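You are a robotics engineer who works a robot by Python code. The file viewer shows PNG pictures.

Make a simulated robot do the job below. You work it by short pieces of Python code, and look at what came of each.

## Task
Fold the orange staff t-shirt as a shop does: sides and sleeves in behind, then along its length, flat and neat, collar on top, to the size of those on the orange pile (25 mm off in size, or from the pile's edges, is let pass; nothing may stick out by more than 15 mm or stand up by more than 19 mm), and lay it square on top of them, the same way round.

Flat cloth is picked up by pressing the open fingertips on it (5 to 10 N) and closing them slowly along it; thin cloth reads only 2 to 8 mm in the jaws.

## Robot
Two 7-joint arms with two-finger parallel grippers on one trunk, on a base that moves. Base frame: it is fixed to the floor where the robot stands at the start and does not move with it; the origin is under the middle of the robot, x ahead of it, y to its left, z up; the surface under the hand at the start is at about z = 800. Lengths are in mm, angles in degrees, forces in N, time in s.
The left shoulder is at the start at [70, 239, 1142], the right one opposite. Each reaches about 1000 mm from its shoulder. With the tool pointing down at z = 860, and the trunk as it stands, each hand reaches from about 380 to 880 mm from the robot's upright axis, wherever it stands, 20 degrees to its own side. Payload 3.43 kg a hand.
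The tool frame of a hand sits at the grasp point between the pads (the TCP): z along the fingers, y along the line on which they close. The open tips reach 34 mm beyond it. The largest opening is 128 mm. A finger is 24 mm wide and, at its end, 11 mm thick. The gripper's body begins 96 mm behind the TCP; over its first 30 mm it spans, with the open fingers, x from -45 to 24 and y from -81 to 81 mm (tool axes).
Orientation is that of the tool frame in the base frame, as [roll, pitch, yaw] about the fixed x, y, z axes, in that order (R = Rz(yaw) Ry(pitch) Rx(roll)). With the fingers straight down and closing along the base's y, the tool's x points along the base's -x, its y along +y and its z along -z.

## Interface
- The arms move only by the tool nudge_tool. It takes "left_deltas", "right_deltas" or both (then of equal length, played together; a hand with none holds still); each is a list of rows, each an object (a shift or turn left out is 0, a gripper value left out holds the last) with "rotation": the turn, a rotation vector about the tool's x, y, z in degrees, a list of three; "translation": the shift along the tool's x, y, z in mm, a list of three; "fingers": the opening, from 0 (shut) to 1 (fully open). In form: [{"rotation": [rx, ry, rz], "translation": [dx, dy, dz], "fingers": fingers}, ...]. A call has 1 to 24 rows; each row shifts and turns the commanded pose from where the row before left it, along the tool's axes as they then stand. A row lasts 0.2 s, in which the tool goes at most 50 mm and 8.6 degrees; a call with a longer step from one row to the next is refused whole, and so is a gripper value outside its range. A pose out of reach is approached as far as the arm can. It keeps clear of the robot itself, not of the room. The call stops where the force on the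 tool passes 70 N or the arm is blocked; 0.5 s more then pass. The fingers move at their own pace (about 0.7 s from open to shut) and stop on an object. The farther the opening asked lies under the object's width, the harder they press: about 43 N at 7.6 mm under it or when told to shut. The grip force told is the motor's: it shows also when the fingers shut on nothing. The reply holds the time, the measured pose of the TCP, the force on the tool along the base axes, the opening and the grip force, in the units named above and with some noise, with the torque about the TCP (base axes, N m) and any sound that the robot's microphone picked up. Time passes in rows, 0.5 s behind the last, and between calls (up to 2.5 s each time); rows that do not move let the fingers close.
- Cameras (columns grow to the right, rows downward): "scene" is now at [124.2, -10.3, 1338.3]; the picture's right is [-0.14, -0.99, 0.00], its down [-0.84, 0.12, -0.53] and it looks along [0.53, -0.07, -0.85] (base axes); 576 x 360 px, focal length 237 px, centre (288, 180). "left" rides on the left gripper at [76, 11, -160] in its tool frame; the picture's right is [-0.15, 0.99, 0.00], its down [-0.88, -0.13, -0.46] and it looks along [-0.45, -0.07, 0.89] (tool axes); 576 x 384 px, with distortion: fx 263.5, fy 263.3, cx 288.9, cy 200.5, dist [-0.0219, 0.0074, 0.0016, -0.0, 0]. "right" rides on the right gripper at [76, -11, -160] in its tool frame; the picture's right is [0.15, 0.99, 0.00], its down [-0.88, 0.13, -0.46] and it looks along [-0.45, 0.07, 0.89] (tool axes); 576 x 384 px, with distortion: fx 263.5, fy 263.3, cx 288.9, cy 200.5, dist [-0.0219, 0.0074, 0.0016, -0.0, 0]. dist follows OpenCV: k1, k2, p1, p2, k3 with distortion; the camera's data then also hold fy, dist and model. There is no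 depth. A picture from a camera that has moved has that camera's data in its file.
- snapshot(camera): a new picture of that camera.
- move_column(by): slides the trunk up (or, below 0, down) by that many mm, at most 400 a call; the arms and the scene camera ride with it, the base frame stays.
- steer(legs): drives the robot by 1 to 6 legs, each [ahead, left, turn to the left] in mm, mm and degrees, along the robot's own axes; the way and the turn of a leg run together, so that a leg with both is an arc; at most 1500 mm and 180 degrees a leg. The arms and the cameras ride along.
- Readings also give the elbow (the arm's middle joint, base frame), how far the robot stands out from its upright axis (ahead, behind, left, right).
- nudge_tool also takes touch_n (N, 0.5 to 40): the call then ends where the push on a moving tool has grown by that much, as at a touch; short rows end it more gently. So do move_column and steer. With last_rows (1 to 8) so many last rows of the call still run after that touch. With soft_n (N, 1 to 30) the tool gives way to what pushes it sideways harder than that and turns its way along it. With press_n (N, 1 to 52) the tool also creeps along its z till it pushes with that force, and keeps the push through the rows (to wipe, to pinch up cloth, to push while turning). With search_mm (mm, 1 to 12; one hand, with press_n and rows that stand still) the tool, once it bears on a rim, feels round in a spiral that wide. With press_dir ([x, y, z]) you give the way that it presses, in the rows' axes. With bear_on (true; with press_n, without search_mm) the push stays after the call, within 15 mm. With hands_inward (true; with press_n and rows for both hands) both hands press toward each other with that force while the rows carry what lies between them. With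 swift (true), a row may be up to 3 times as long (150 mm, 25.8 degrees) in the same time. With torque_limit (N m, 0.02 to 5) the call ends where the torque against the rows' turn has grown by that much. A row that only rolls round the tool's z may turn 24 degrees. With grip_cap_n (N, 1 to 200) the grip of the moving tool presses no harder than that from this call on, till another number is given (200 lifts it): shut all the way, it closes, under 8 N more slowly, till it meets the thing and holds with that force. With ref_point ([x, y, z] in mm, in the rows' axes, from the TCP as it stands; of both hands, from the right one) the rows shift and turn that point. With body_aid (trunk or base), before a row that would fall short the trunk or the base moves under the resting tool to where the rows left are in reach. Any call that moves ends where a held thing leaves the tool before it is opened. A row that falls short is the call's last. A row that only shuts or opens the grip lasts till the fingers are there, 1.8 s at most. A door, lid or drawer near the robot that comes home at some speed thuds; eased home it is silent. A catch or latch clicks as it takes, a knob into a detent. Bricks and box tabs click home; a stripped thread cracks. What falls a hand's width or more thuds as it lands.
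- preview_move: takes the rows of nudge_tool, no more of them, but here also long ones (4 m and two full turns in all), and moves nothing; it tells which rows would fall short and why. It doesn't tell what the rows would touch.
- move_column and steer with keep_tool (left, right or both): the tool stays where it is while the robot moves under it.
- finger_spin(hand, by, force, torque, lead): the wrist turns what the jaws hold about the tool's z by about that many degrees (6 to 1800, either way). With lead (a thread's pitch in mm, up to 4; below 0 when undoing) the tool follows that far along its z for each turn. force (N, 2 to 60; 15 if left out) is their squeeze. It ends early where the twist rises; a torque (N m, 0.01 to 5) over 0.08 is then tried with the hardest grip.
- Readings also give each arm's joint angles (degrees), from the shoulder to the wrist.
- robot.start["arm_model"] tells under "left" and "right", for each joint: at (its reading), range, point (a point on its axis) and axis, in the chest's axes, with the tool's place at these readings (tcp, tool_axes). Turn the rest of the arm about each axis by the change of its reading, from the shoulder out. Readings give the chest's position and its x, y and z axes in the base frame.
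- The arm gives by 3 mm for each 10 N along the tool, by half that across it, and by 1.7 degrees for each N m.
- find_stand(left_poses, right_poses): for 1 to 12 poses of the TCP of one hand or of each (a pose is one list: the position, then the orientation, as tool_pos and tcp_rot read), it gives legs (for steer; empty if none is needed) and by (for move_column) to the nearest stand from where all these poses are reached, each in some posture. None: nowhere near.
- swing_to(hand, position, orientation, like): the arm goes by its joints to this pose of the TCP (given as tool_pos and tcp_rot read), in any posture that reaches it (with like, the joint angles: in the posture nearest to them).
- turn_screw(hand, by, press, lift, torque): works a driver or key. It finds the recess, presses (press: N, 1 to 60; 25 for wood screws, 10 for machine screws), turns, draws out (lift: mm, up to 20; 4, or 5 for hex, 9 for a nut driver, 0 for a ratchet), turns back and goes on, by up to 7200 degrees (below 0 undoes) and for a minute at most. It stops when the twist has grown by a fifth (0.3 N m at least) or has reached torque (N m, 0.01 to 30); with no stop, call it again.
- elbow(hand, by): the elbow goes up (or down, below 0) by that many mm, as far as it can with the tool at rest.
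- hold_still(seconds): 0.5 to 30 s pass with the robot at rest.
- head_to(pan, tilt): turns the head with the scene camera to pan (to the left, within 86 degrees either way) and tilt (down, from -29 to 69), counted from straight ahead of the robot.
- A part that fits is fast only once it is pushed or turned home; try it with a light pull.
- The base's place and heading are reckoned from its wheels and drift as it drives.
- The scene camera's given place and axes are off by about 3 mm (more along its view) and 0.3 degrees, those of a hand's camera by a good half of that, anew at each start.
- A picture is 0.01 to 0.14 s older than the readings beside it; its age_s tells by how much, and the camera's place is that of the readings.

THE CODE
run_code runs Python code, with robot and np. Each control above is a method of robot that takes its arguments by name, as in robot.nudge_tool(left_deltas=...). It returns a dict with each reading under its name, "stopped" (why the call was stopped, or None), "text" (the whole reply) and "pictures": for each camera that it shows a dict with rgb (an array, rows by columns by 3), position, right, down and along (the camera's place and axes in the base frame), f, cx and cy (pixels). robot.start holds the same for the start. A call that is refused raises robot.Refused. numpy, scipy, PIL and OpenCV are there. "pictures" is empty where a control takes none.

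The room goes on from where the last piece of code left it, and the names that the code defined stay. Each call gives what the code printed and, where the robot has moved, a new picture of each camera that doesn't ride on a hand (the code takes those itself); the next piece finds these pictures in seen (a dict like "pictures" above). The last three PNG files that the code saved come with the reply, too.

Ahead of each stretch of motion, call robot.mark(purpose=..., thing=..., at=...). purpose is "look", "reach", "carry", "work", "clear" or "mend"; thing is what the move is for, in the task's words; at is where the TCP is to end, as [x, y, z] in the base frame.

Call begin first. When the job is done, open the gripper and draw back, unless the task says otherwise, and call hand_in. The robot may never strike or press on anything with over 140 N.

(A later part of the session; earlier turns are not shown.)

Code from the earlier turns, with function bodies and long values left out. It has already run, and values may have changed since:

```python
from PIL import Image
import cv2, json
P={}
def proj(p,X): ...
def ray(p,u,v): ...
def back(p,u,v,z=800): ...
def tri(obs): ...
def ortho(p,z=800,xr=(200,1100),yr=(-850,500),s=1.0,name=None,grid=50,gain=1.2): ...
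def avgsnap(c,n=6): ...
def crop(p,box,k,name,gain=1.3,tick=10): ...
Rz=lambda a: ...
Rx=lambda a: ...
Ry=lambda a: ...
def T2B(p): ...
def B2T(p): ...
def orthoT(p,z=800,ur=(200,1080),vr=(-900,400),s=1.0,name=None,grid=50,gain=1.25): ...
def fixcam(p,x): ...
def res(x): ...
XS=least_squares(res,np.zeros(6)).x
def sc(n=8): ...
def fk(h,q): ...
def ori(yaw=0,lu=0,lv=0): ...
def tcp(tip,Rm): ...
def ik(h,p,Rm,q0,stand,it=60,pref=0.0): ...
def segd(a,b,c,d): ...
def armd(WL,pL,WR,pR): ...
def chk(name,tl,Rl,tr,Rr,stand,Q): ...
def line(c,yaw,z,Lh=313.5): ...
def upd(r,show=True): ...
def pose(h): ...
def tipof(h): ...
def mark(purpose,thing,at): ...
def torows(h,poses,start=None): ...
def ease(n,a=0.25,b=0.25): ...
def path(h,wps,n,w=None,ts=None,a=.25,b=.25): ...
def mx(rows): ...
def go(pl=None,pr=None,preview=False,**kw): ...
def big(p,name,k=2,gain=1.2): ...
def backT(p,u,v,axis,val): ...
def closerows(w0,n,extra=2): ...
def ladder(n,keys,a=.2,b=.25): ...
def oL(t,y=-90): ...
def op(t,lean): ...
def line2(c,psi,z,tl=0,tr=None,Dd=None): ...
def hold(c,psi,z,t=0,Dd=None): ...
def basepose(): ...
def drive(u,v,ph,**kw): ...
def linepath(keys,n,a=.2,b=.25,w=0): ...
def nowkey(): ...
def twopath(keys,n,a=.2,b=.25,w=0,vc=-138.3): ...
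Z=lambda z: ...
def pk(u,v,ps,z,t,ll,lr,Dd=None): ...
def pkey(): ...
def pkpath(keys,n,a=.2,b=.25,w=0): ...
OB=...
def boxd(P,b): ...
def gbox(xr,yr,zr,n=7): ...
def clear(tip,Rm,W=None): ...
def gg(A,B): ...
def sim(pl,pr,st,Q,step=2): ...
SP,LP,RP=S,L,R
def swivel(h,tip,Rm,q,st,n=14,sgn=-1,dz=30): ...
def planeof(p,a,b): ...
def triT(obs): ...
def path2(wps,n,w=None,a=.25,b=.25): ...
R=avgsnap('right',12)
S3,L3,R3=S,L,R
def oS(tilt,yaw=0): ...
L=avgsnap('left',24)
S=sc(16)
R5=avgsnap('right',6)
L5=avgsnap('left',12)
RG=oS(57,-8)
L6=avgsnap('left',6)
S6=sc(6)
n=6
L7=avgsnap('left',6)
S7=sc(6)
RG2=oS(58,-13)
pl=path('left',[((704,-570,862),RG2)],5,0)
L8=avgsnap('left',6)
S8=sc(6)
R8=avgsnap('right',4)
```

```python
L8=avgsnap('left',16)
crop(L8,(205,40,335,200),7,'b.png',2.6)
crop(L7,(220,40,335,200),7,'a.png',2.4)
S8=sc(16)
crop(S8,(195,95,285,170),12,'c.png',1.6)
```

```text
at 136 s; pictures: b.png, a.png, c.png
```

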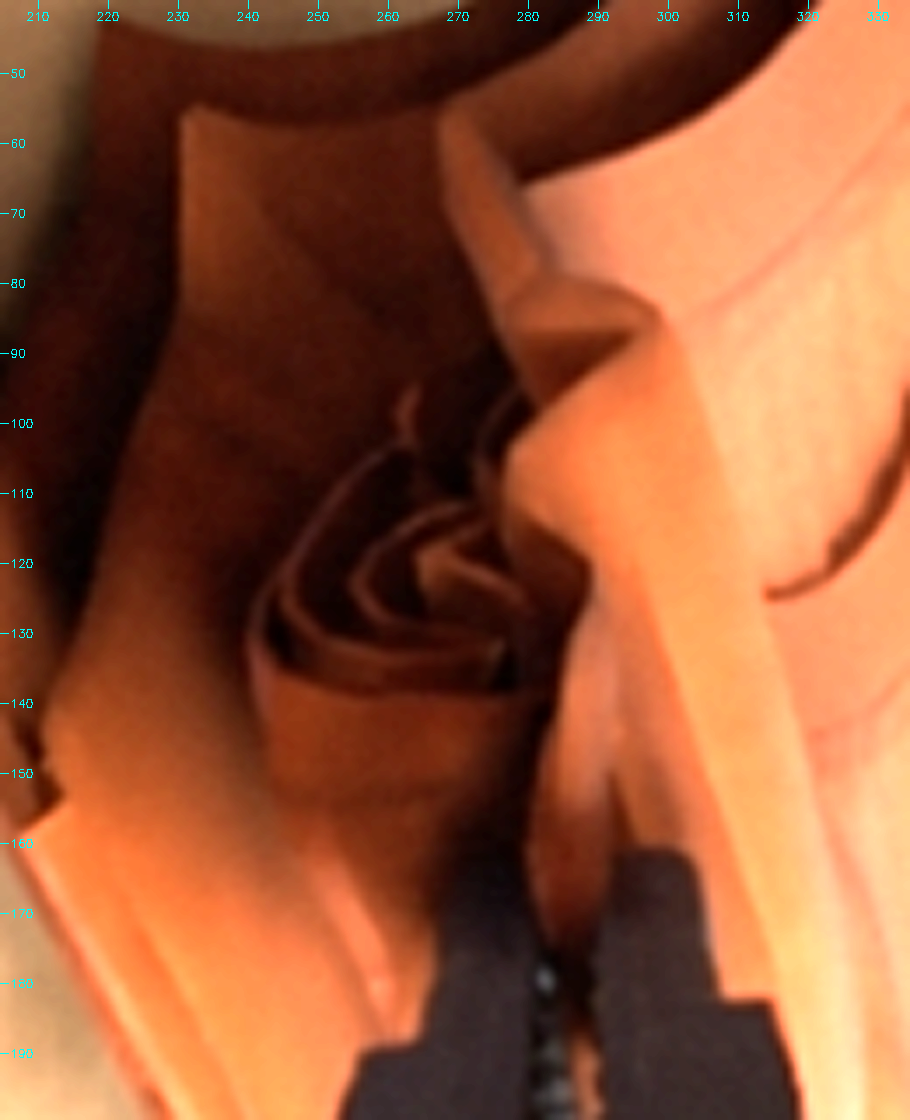

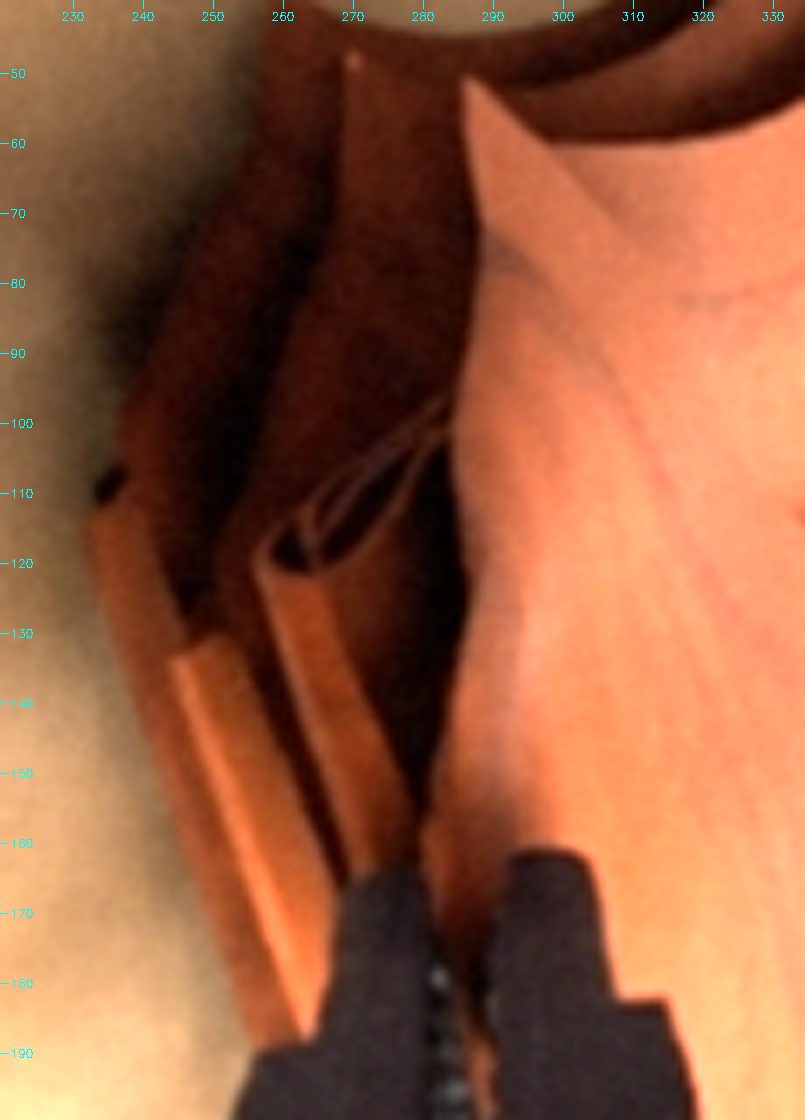

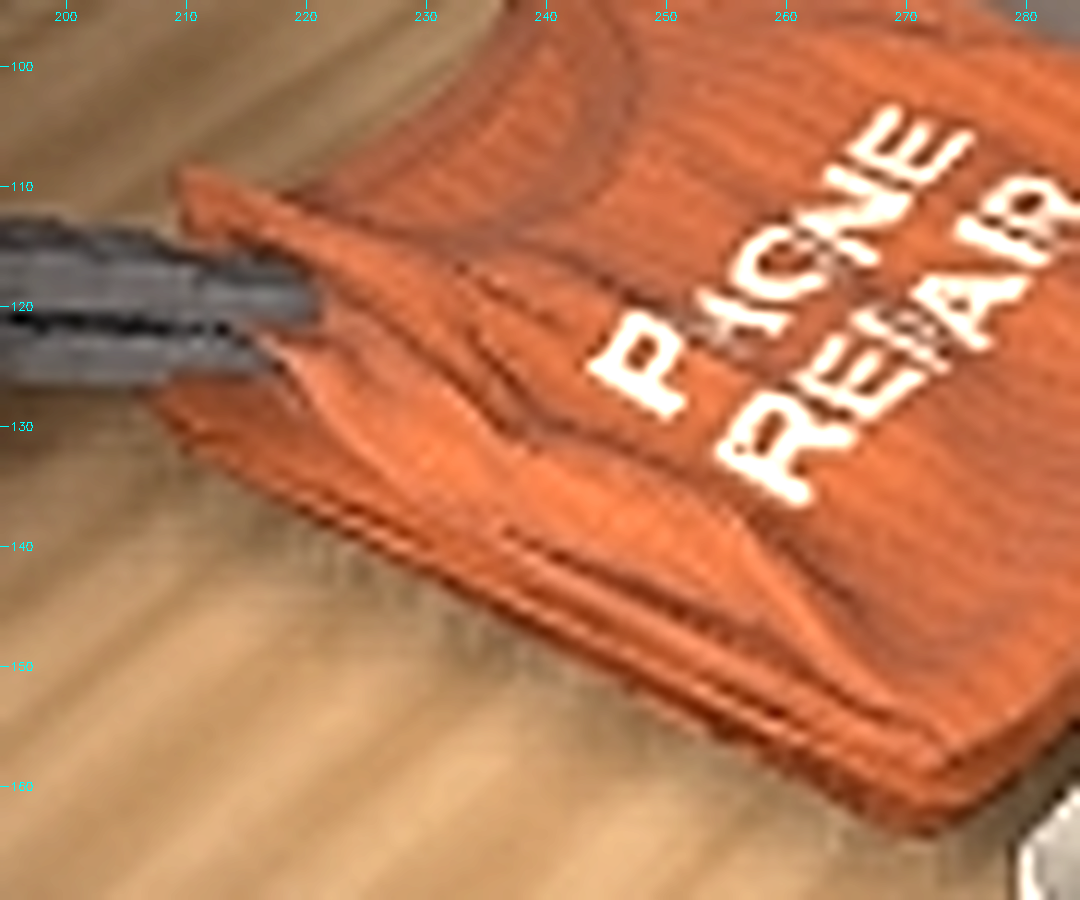

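```python
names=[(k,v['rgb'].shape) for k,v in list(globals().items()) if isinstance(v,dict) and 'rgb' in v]
print(names)
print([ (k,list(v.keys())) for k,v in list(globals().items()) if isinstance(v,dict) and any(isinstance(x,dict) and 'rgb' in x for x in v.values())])
print(robot.start['text'][:3000])
p=robot.start['pictures']['scene']
big(p,'a.png',2,1.3)
print(OB)
```

```text
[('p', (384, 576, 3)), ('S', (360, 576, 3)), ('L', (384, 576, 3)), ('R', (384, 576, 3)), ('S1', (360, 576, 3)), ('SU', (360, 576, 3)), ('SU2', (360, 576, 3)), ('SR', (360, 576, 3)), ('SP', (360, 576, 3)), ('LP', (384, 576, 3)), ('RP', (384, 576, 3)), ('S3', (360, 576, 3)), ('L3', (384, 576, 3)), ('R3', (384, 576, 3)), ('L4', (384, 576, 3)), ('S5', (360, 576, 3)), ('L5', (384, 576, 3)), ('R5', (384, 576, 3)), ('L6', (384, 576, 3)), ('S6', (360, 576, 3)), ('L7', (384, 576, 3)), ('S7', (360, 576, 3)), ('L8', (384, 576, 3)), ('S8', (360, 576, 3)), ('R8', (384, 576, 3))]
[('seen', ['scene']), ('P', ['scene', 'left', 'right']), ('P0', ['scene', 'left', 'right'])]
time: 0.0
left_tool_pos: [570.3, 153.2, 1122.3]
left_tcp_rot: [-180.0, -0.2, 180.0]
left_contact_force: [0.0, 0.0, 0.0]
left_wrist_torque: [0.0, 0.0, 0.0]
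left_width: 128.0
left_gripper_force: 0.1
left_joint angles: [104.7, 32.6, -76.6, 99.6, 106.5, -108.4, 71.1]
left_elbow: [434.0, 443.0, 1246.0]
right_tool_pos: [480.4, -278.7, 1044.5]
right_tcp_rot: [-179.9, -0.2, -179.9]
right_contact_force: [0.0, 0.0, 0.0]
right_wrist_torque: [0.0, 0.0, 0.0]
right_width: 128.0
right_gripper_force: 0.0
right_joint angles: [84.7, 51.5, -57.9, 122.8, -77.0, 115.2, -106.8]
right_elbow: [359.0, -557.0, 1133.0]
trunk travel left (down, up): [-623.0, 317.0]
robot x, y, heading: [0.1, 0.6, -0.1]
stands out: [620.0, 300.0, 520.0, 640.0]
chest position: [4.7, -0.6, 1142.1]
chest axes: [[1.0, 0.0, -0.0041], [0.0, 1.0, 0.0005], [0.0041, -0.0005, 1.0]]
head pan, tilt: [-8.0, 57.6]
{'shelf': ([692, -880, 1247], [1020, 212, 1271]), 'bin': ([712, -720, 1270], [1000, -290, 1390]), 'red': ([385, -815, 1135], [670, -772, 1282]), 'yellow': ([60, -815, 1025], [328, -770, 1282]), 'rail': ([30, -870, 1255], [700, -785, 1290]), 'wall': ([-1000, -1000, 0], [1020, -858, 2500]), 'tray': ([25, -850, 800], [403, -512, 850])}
at 136 s; pictures: a.png
```

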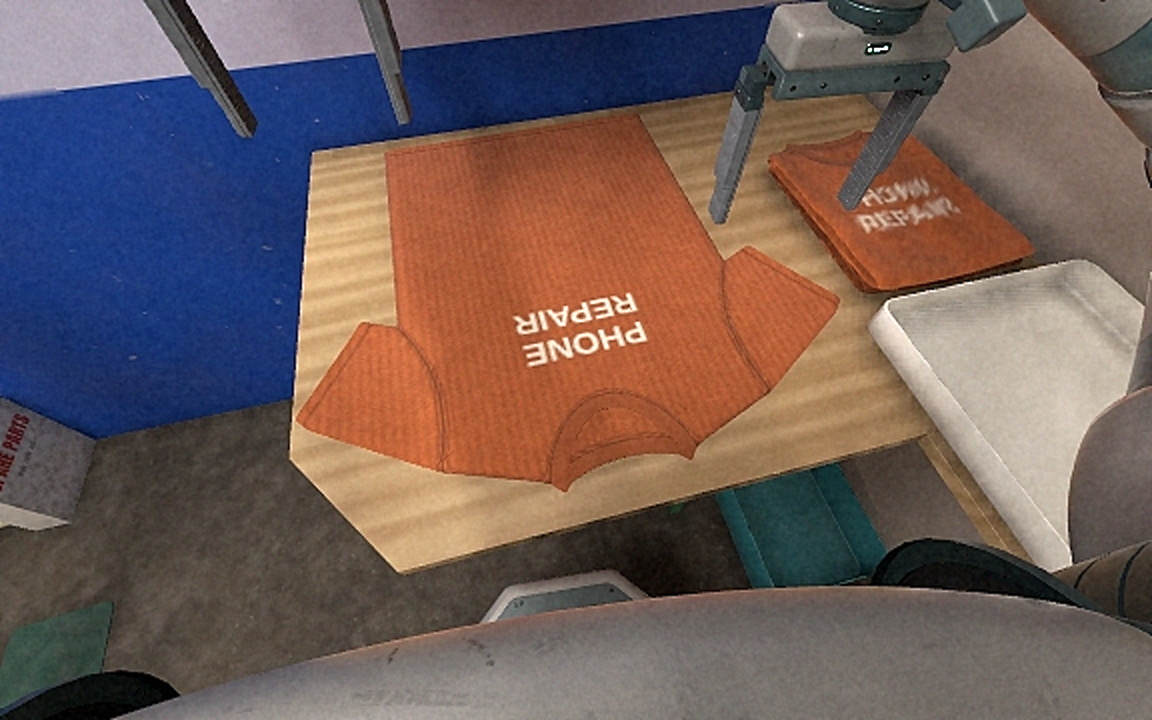

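```python
ims=[globals()[k]['rgb'] for k in ['S1','SU','SU2','SR','SP','S3']]
M=np.vstack([np.hstack(ims[0:2]),np.hstack(ims[2:4]),np.hstack(ims[4:6])])
Image.fromarray(np.clip(M*1.4,0,255).astype(np.uint8)).save('a.png')
ims=[globals()[k]['rgb'] for k in ['LP','RP','L3','R3']]
M=np.vstack([np.hstack(ims[0:2]),np.hstack(ims[2:4])])
Image.fromarray(np.clip(M*1.4,0,255).astype(np.uint8)).save('b.png')
orthoT(fixcam(robot.start['pictures']['scene'],XS),803,(220,1030),(-870,300),1.0,'c.png',grid=50,gain=1.3)
```

```text
at 136 s; pictures: a.png, b.png, c.png
```

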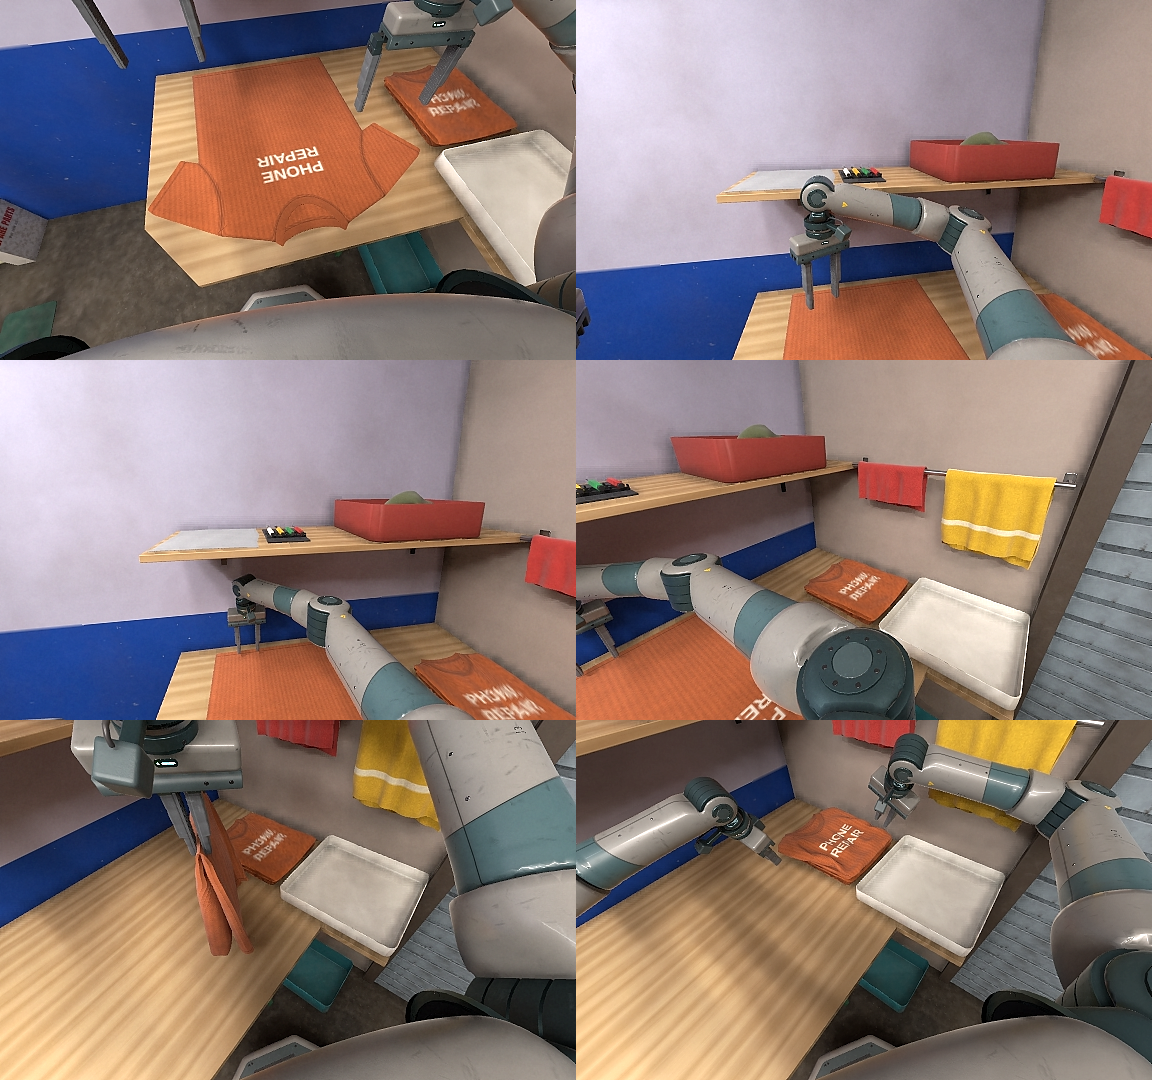

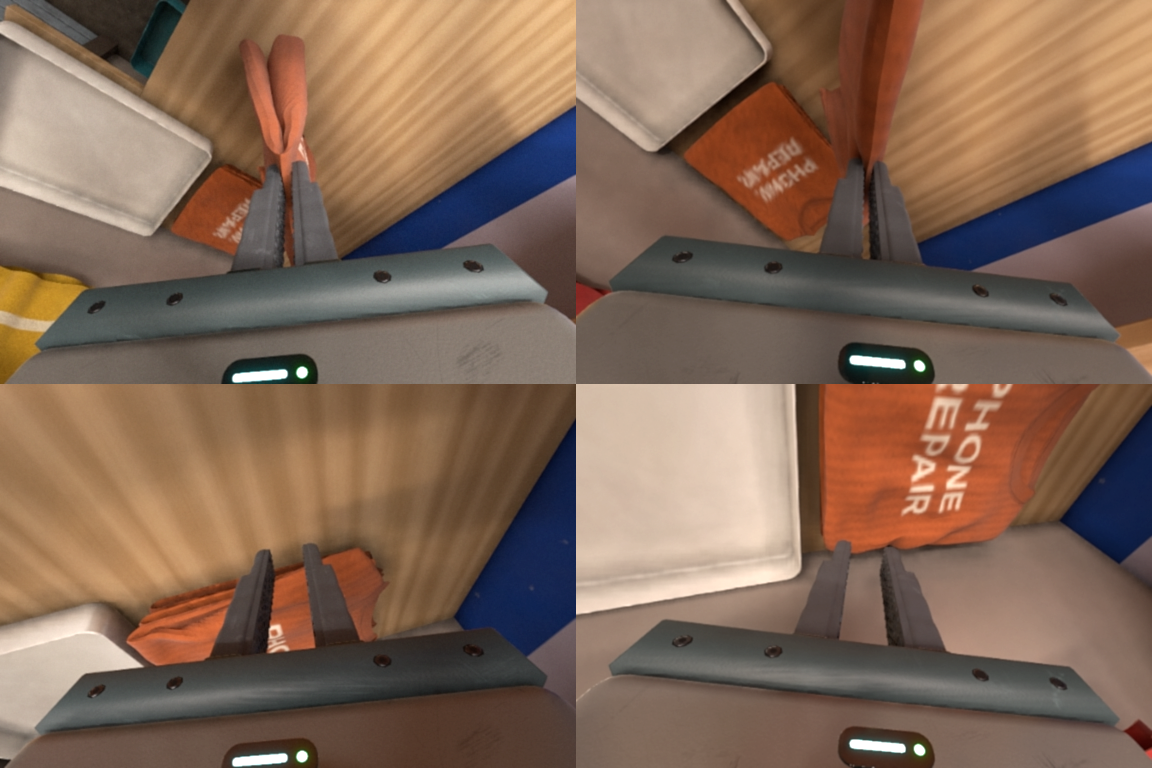

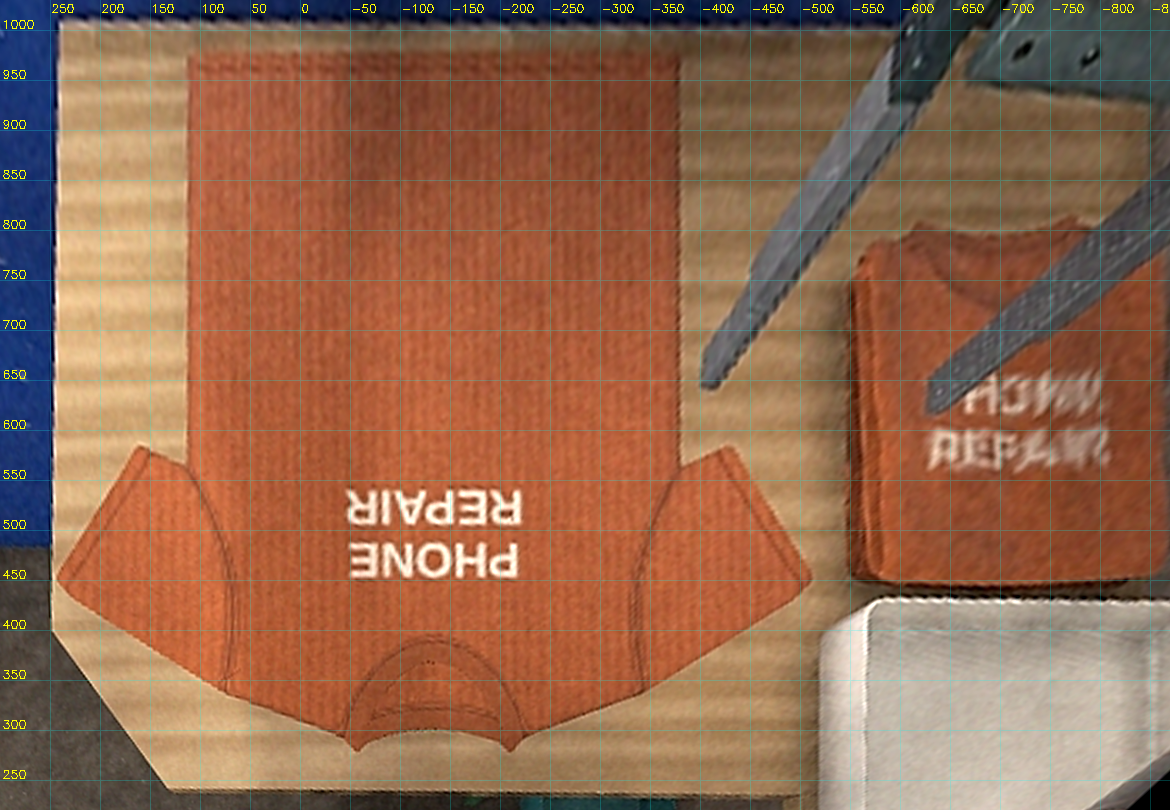

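```python
ims=[S['rgb'],L['rgb'][:360],R['rgb'][:360],P['scene']['rgb']]
M=np.vstack([np.hstack(ims[0:2]),np.hstack(ims[2:4])])
Image.fromarray(np.clip(M*1.4,0,255).astype(np.uint8)).save('a.png')
crop(SP,(150,60,330,250),5,'b.png',1.6)
crop(L3,(110,140,400,300),4,'c.png',1.7)
```

```text
at 136 s; pictures: a.png, b.png, c.png
```

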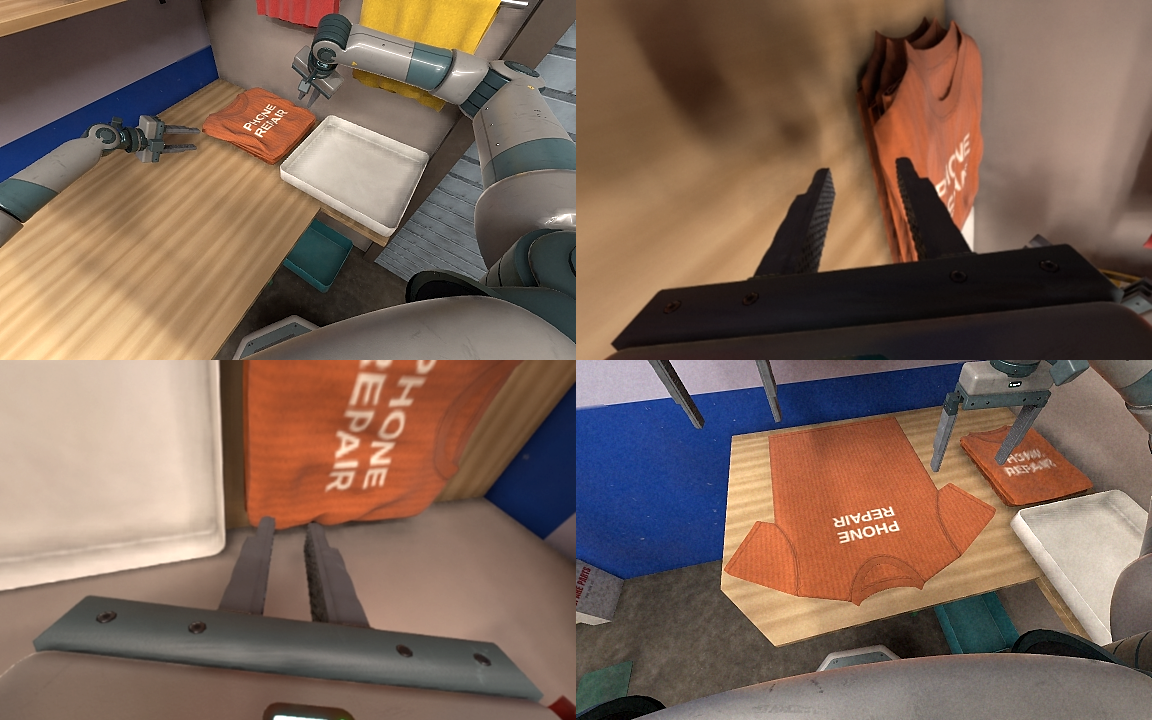

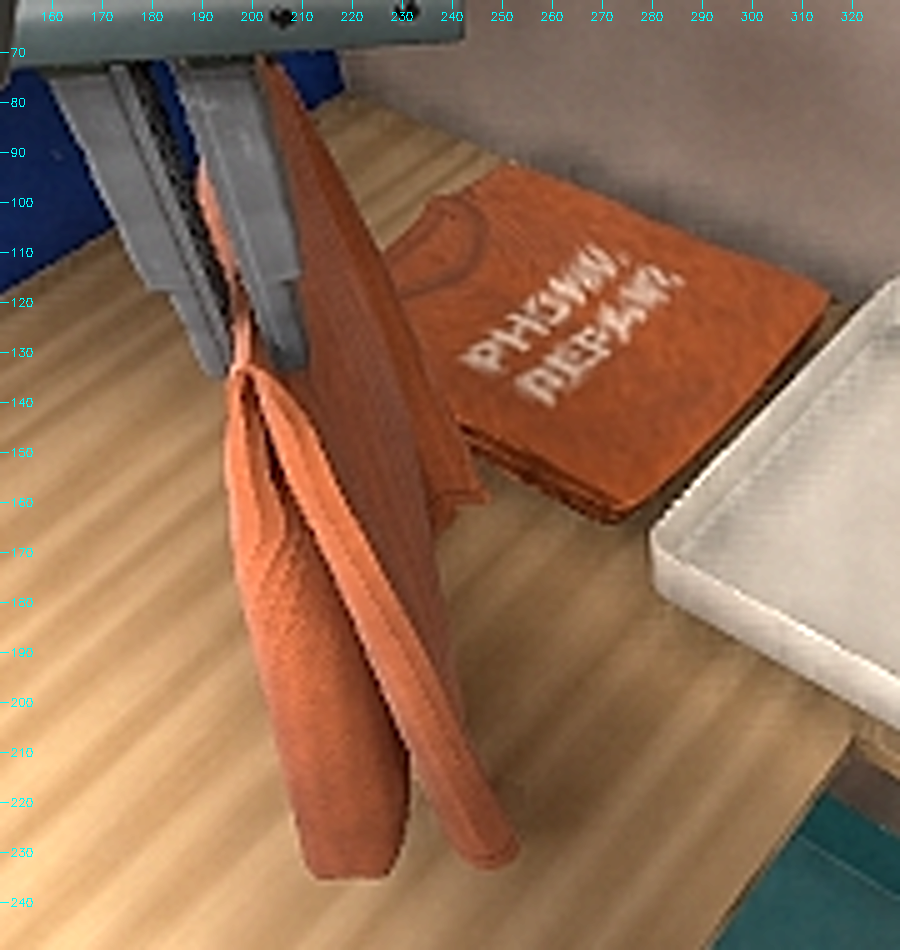

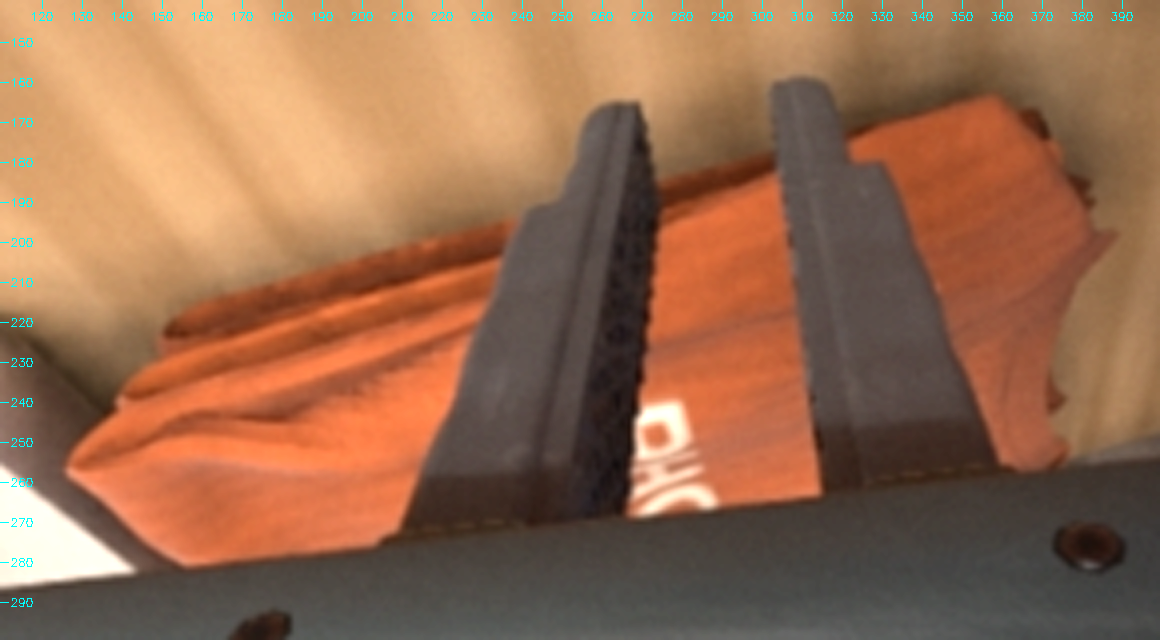

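```python
mark('mend','orange staff t-shirt: unroll the hem edge',tcp(np.array([706,-532,859.]),RG))
pl=path('left',[((706,-532,859),RG)],5,0)
r=go(pl,None)
L9=avgsnap('left',10);S9=sc(8)
crop(L9,(205,10,405,230),4.5,'b.png',2.0)
crop(S9,(170,75,330,175),7,'a.png',1.5)
```

```text
max step {'left_deltas': (np.float64(9.3), np.float64(1.2))}
t 137.3 stopped None
left tip [ 705.5 -532.8  858.3] z [-0.12 -0.83 -0.54] y [-0.08 -0.54  0.84] F [-0.4 -0.2  0.1] w 4.4 g 38.2 q [  66   22  -74   62  105  -37 -136] elb [ 602.    4. 1047.]
right tip [ 435.6 -714.8  969.4] z [ 0.38 -0.34 -0.86] y [ 0.91 -0.    0.41] F [ 2.2 -2.5  0.7] w 24.4 g 0.0 q [  78   50  -73  107 -122   84  -66] elb [   5. -704. 1152.]
base [26.5, -41.1, -28.6] chest [30.8, -46.6, 1201.5]
  > left joints allow a turn about the tool's z of: [30.0, -340.0]
  > stops so far: 1
at 137 s; pictures: scene, b.png, a.png
```

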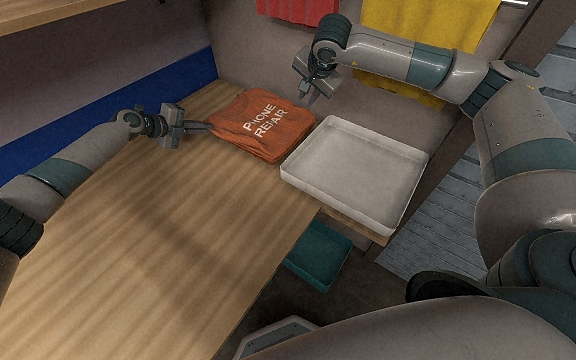

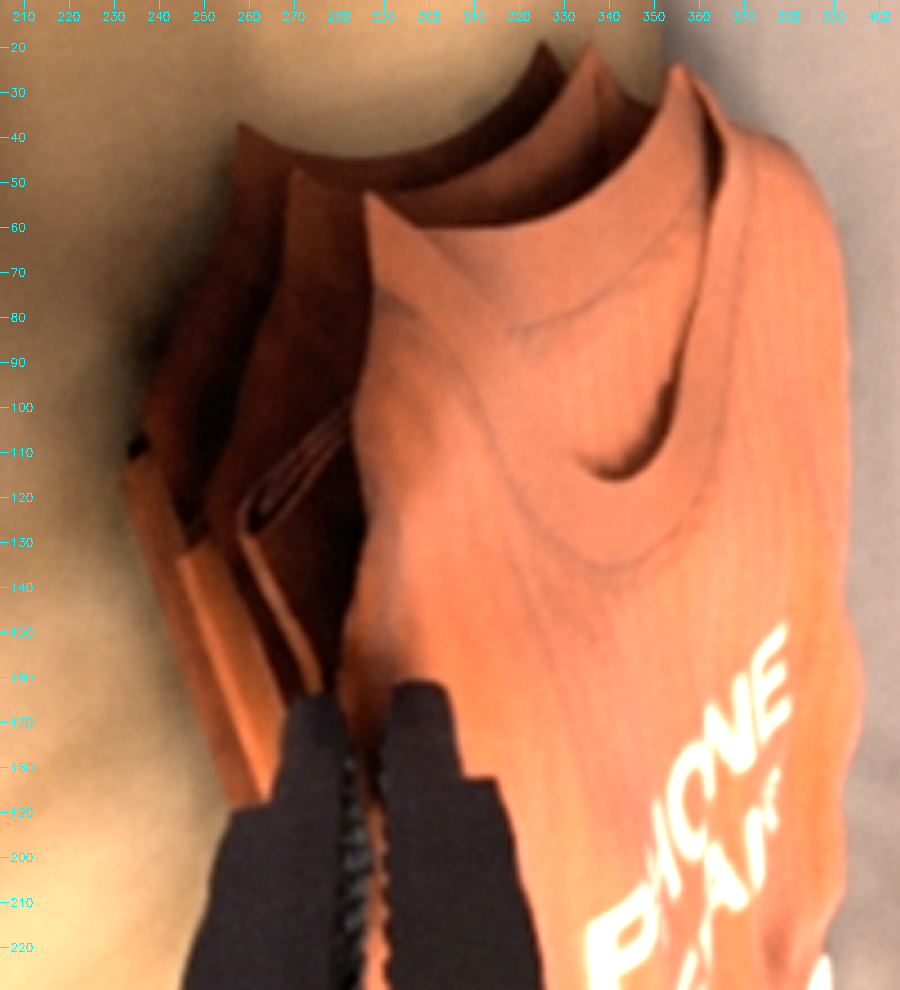

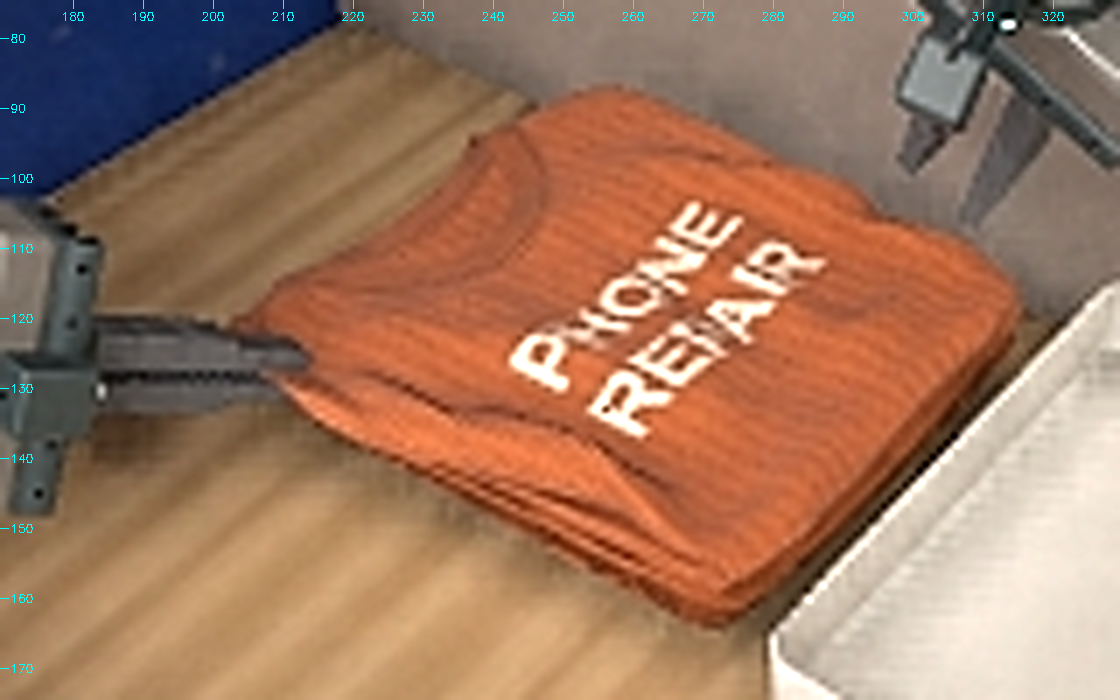

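```python
RG3=oS(68,-6)
mark('mend','orange staff t-shirt: push the left fold in, above the hem',tcp(np.array([704,-592,870.]),RG3))
pl=path('left',[((706,-537,872),oS(64,-7)),((705,-560,872),RG3),((704,-592,870),RG3)],9,0)
r=go(pl,None,preview=True)
if 'every row' in r['text']:
    r=go(pl,None)
    L10=avgsnap('left',12);S10=sc(10);R10=avgsnap('right',4)
    crop(L10,(185,10,405,230),4.5,'b.png',2.2)
    crop(S10,(170,75,330,175),7,'a.png',1.5)
```

```text
max step {'left_deltas': (np.float64(13.1), np.float64(2.4))}
every row is in reach
max step {'left_deltas': (np.float64(13.1), np.float64(2.4))}
t 139.5 stopped None
left tip [ 705.1 -591.4  870.5] z [-0.09 -0.92 -0.37] y [-0.03 -0.37  0.93] F [-0.9  0.3 -0.2] w 4.4 g 37.4 q [  62   15  -64   52  112  -34 -151] elb [ 571.  -42. 1014.]
right tip [ 435.6 -714.8  969.3] z [ 0.38 -0.34 -0.86] y [ 0.91 -0.    0.41] F [ 2.4 -2.2  0.6] w 24.4 g 0.1 q [  78   50  -73  107 -122   84  -66] elb [   5. -704. 1152.]
base [26.5, -41.1, -28.6] chest [30.7, -46.9, 1201.7]
  > left joints allow a turn about the tool's z of: [20.0, -350.0]
  > stops so far: 1
at 140 s; pictures: scene, b.png, a.png
```

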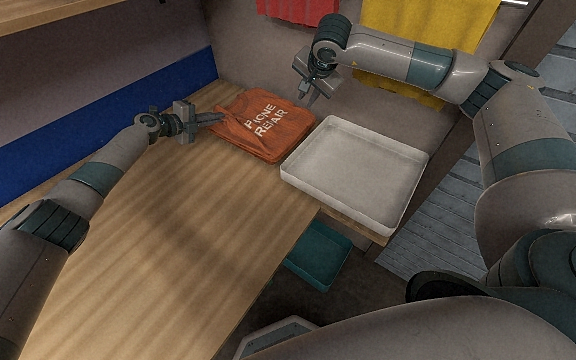

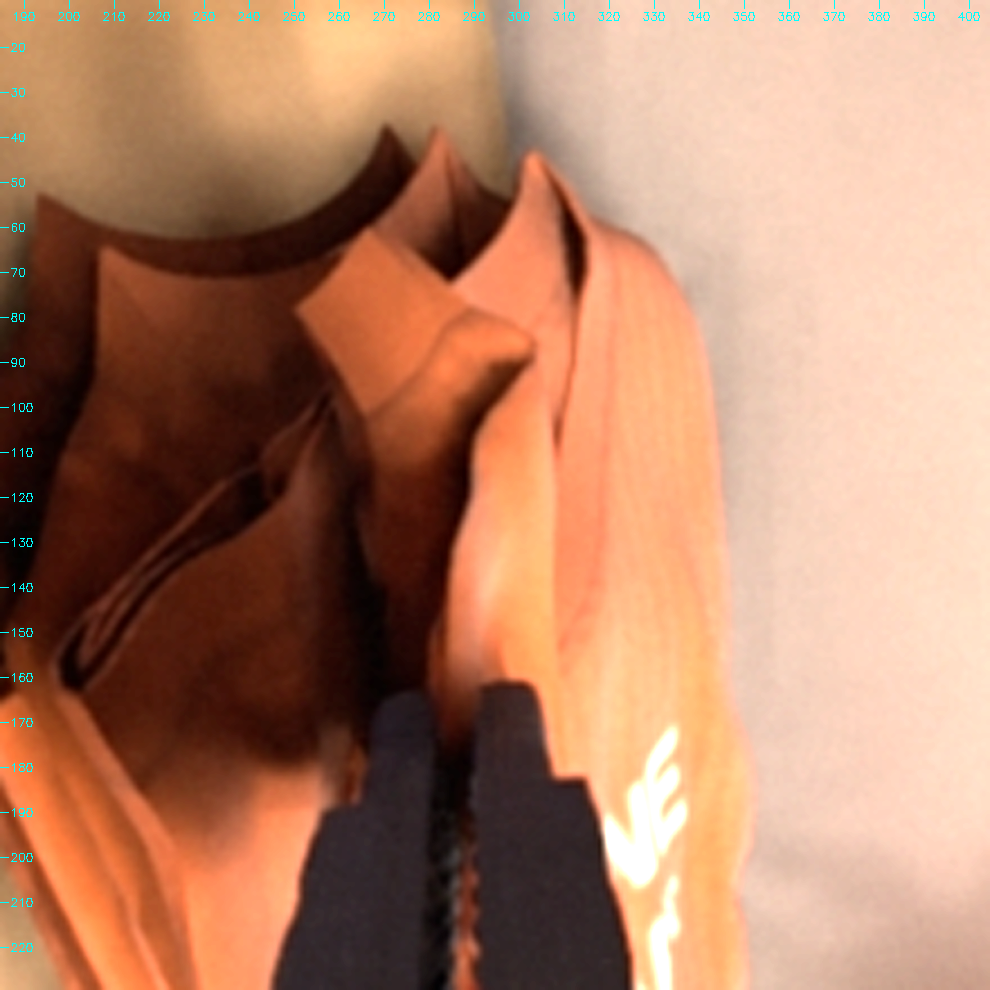

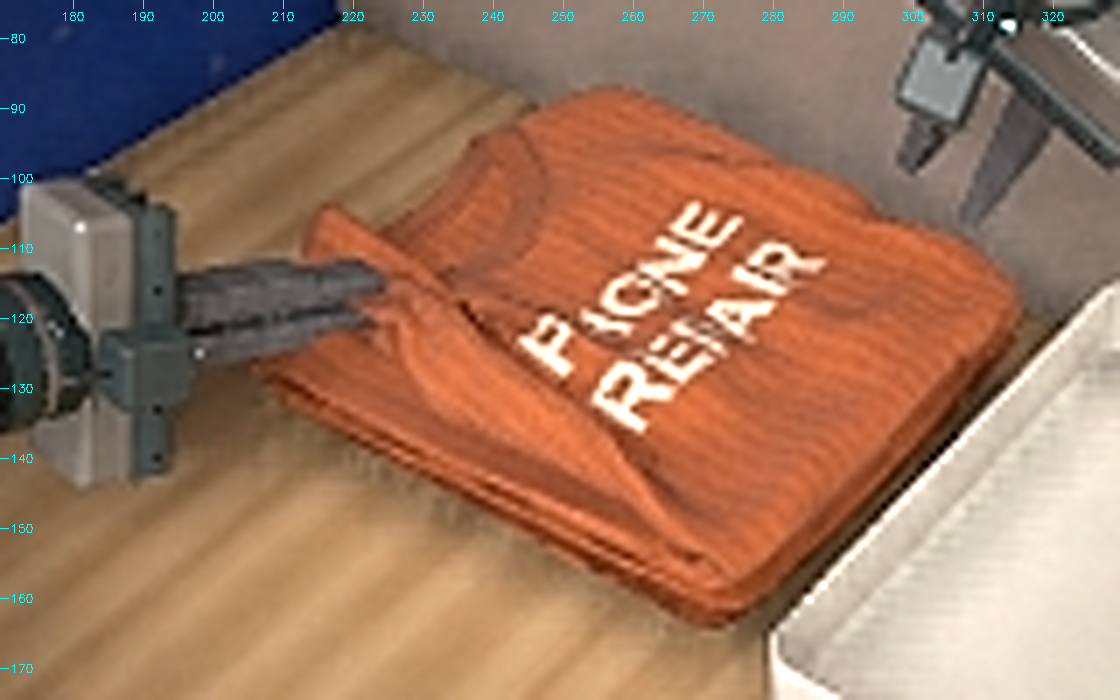

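```python
def favg(c,n=40):
    ps=[robot.snapshot(camera=c)['pictures'][c] for _ in range(n)]
    p=dict(ps[-1]);p['f_rgb']=np.mean([q['rgb'].astype(float) for q in ps],0);p['rgb']=p['f_rgb'].round().astype(np.uint8);return p
def gcrop(p,box,k,name,gam=.5,lo=0,hi=200):
    q=dict(p);im=p.get('f_rgb',p['rgb'].astype(float))
    q['rgb']=(np.clip((im-lo)/(hi-lo),0,1)**gam*255).astype(np.float32)
    crop(q,box,k,name,1.0)
L10=favg('left',30)
gcrop(L10,(225,50,325,200),7,'b.png',.55,3,130)
S10=fixcam(favg('scene',24),XS)
gcrop(S10,(200,95,285,170),12,'a.png',1.0,20,175)
big(avgsnap('right',6),'c.png',2,1.3)
```

```text
at 140 s; pictures: b.png, a.png, c.png
```

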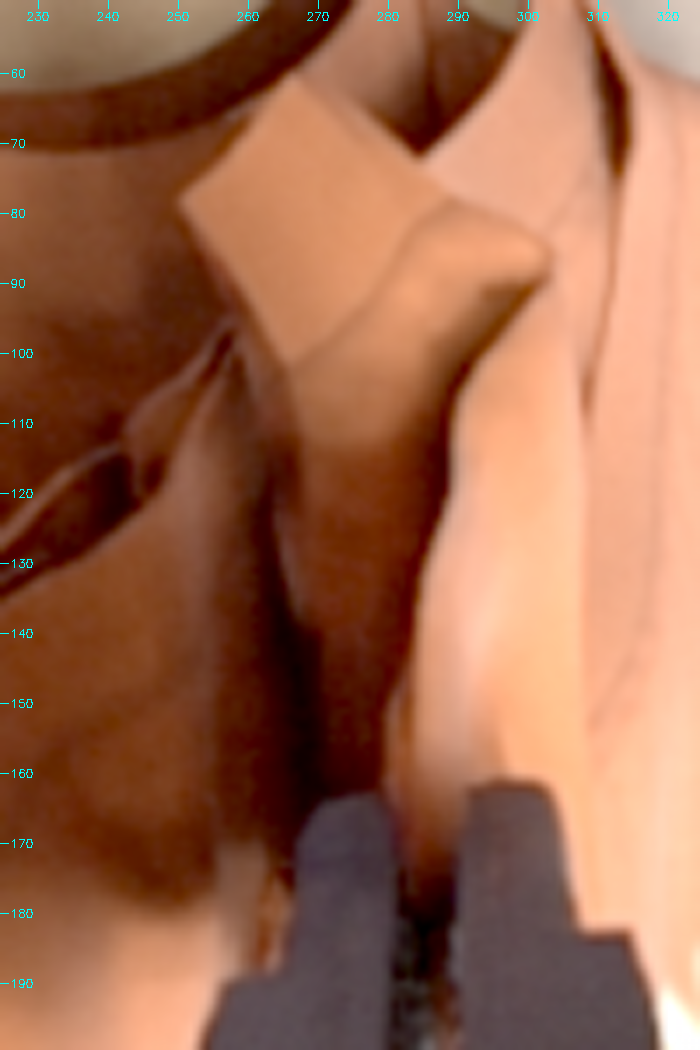

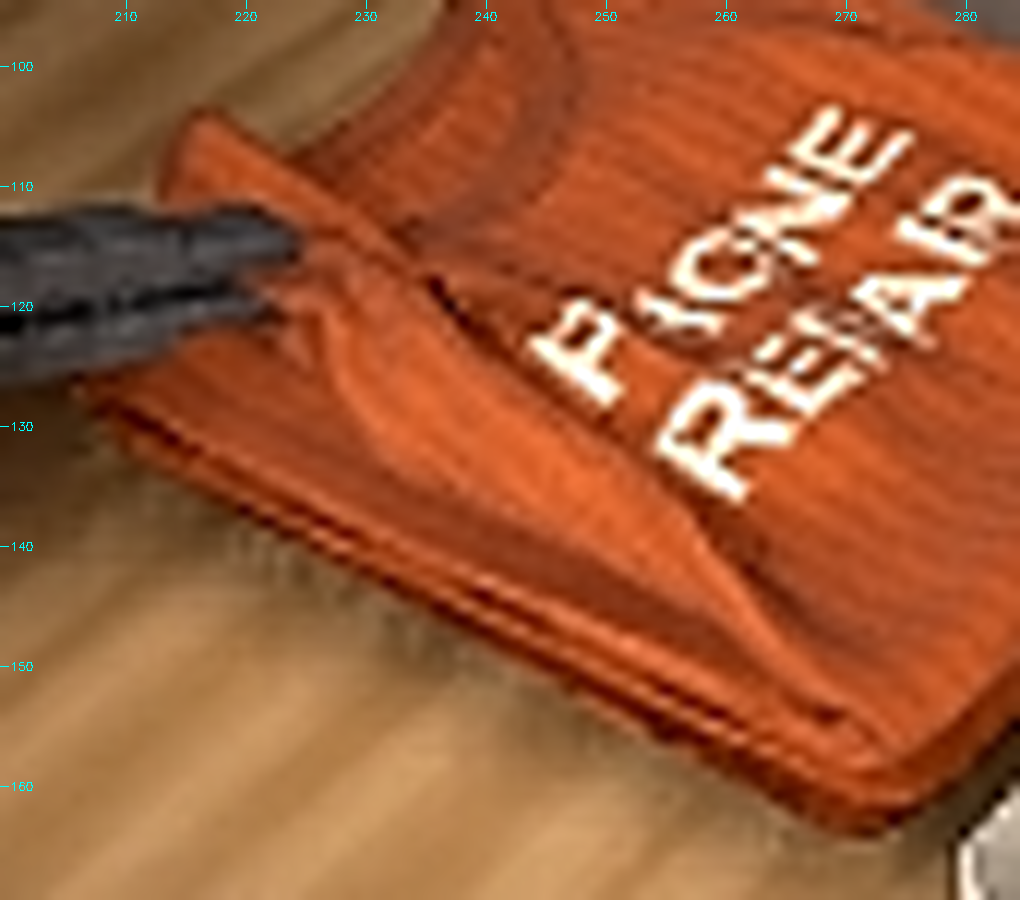

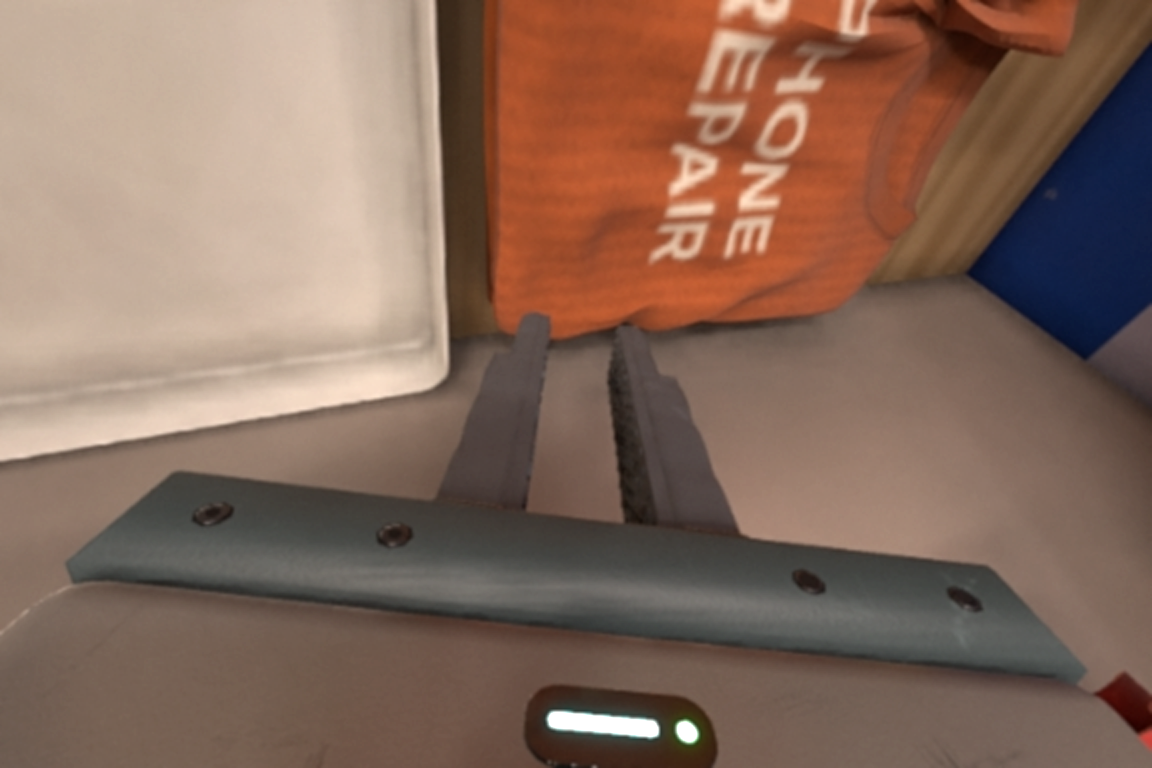

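```python
R10=favg('right',24)
def al(a,b,box):
    x0,y0,x1,y1=box
    A=cv2.cvtColor(a.astype(np.float32),cv2.COLOR_RGB2GRAY);B=cv2.cvtColor(b.astype(np.float32),cv2.COLOR_RGB2GRAY)
    m=np.zeros(A.shape,np.uint8);m[y0:y1,x0:x1]=1
    W=np.eye(2,3,dtype=np.float32)
    _,W=cv2.findTransformECC(A,B,W,cv2.MOTION_TRANSLATION,(3,100,1e-6),m,3)
    return A,cv2.warpAffine(B,W,A.shape[::-1],flags=cv2.INTER_CUBIC+cv2.WARP_INVERSE_MAP),W
A,B,W=al(R5['rgb'],R10['f_rgb'],(100,60,330,230));print(W)
g=A[60:150,250:320].mean()/B[60:150,250:320].mean()
Dm=np.clip(128+6*cv2.GaussianBlur(B*g-A,(0,0),.7),0,255)
k=3.2
def z(x): return cv2.resize(x[0:190,230:560],None,fx=k,fy=k,interpolation=cv2.INTER_CUBIC)
Image.fromarray(z(Dm).clip(0,255).astype(np.uint8)).save('a.png')
Image.fromarray(np.vstack([z(np.clip((A-40)*3.2,0,255)),z(np.clip((B*g-40)*3.2,0,255))]).clip(0,255).astype(np.uint8)).save('b.png')
print('A collar tip',triT([(L5,376.5,19.5),(L10,303,43),(R10,457,114)]))
```

```text
[[ 1.          0.          0.07578726]
 [ 0.          1.         -0.11136034]]
A collar tip (array([ 788., -755.,  843.]), [array([ 0.9, -0.7]), array([ 1.8, -1.3]), array([-1.7, -1.6])])
at 140 s; pictures: a.png, b.png
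```

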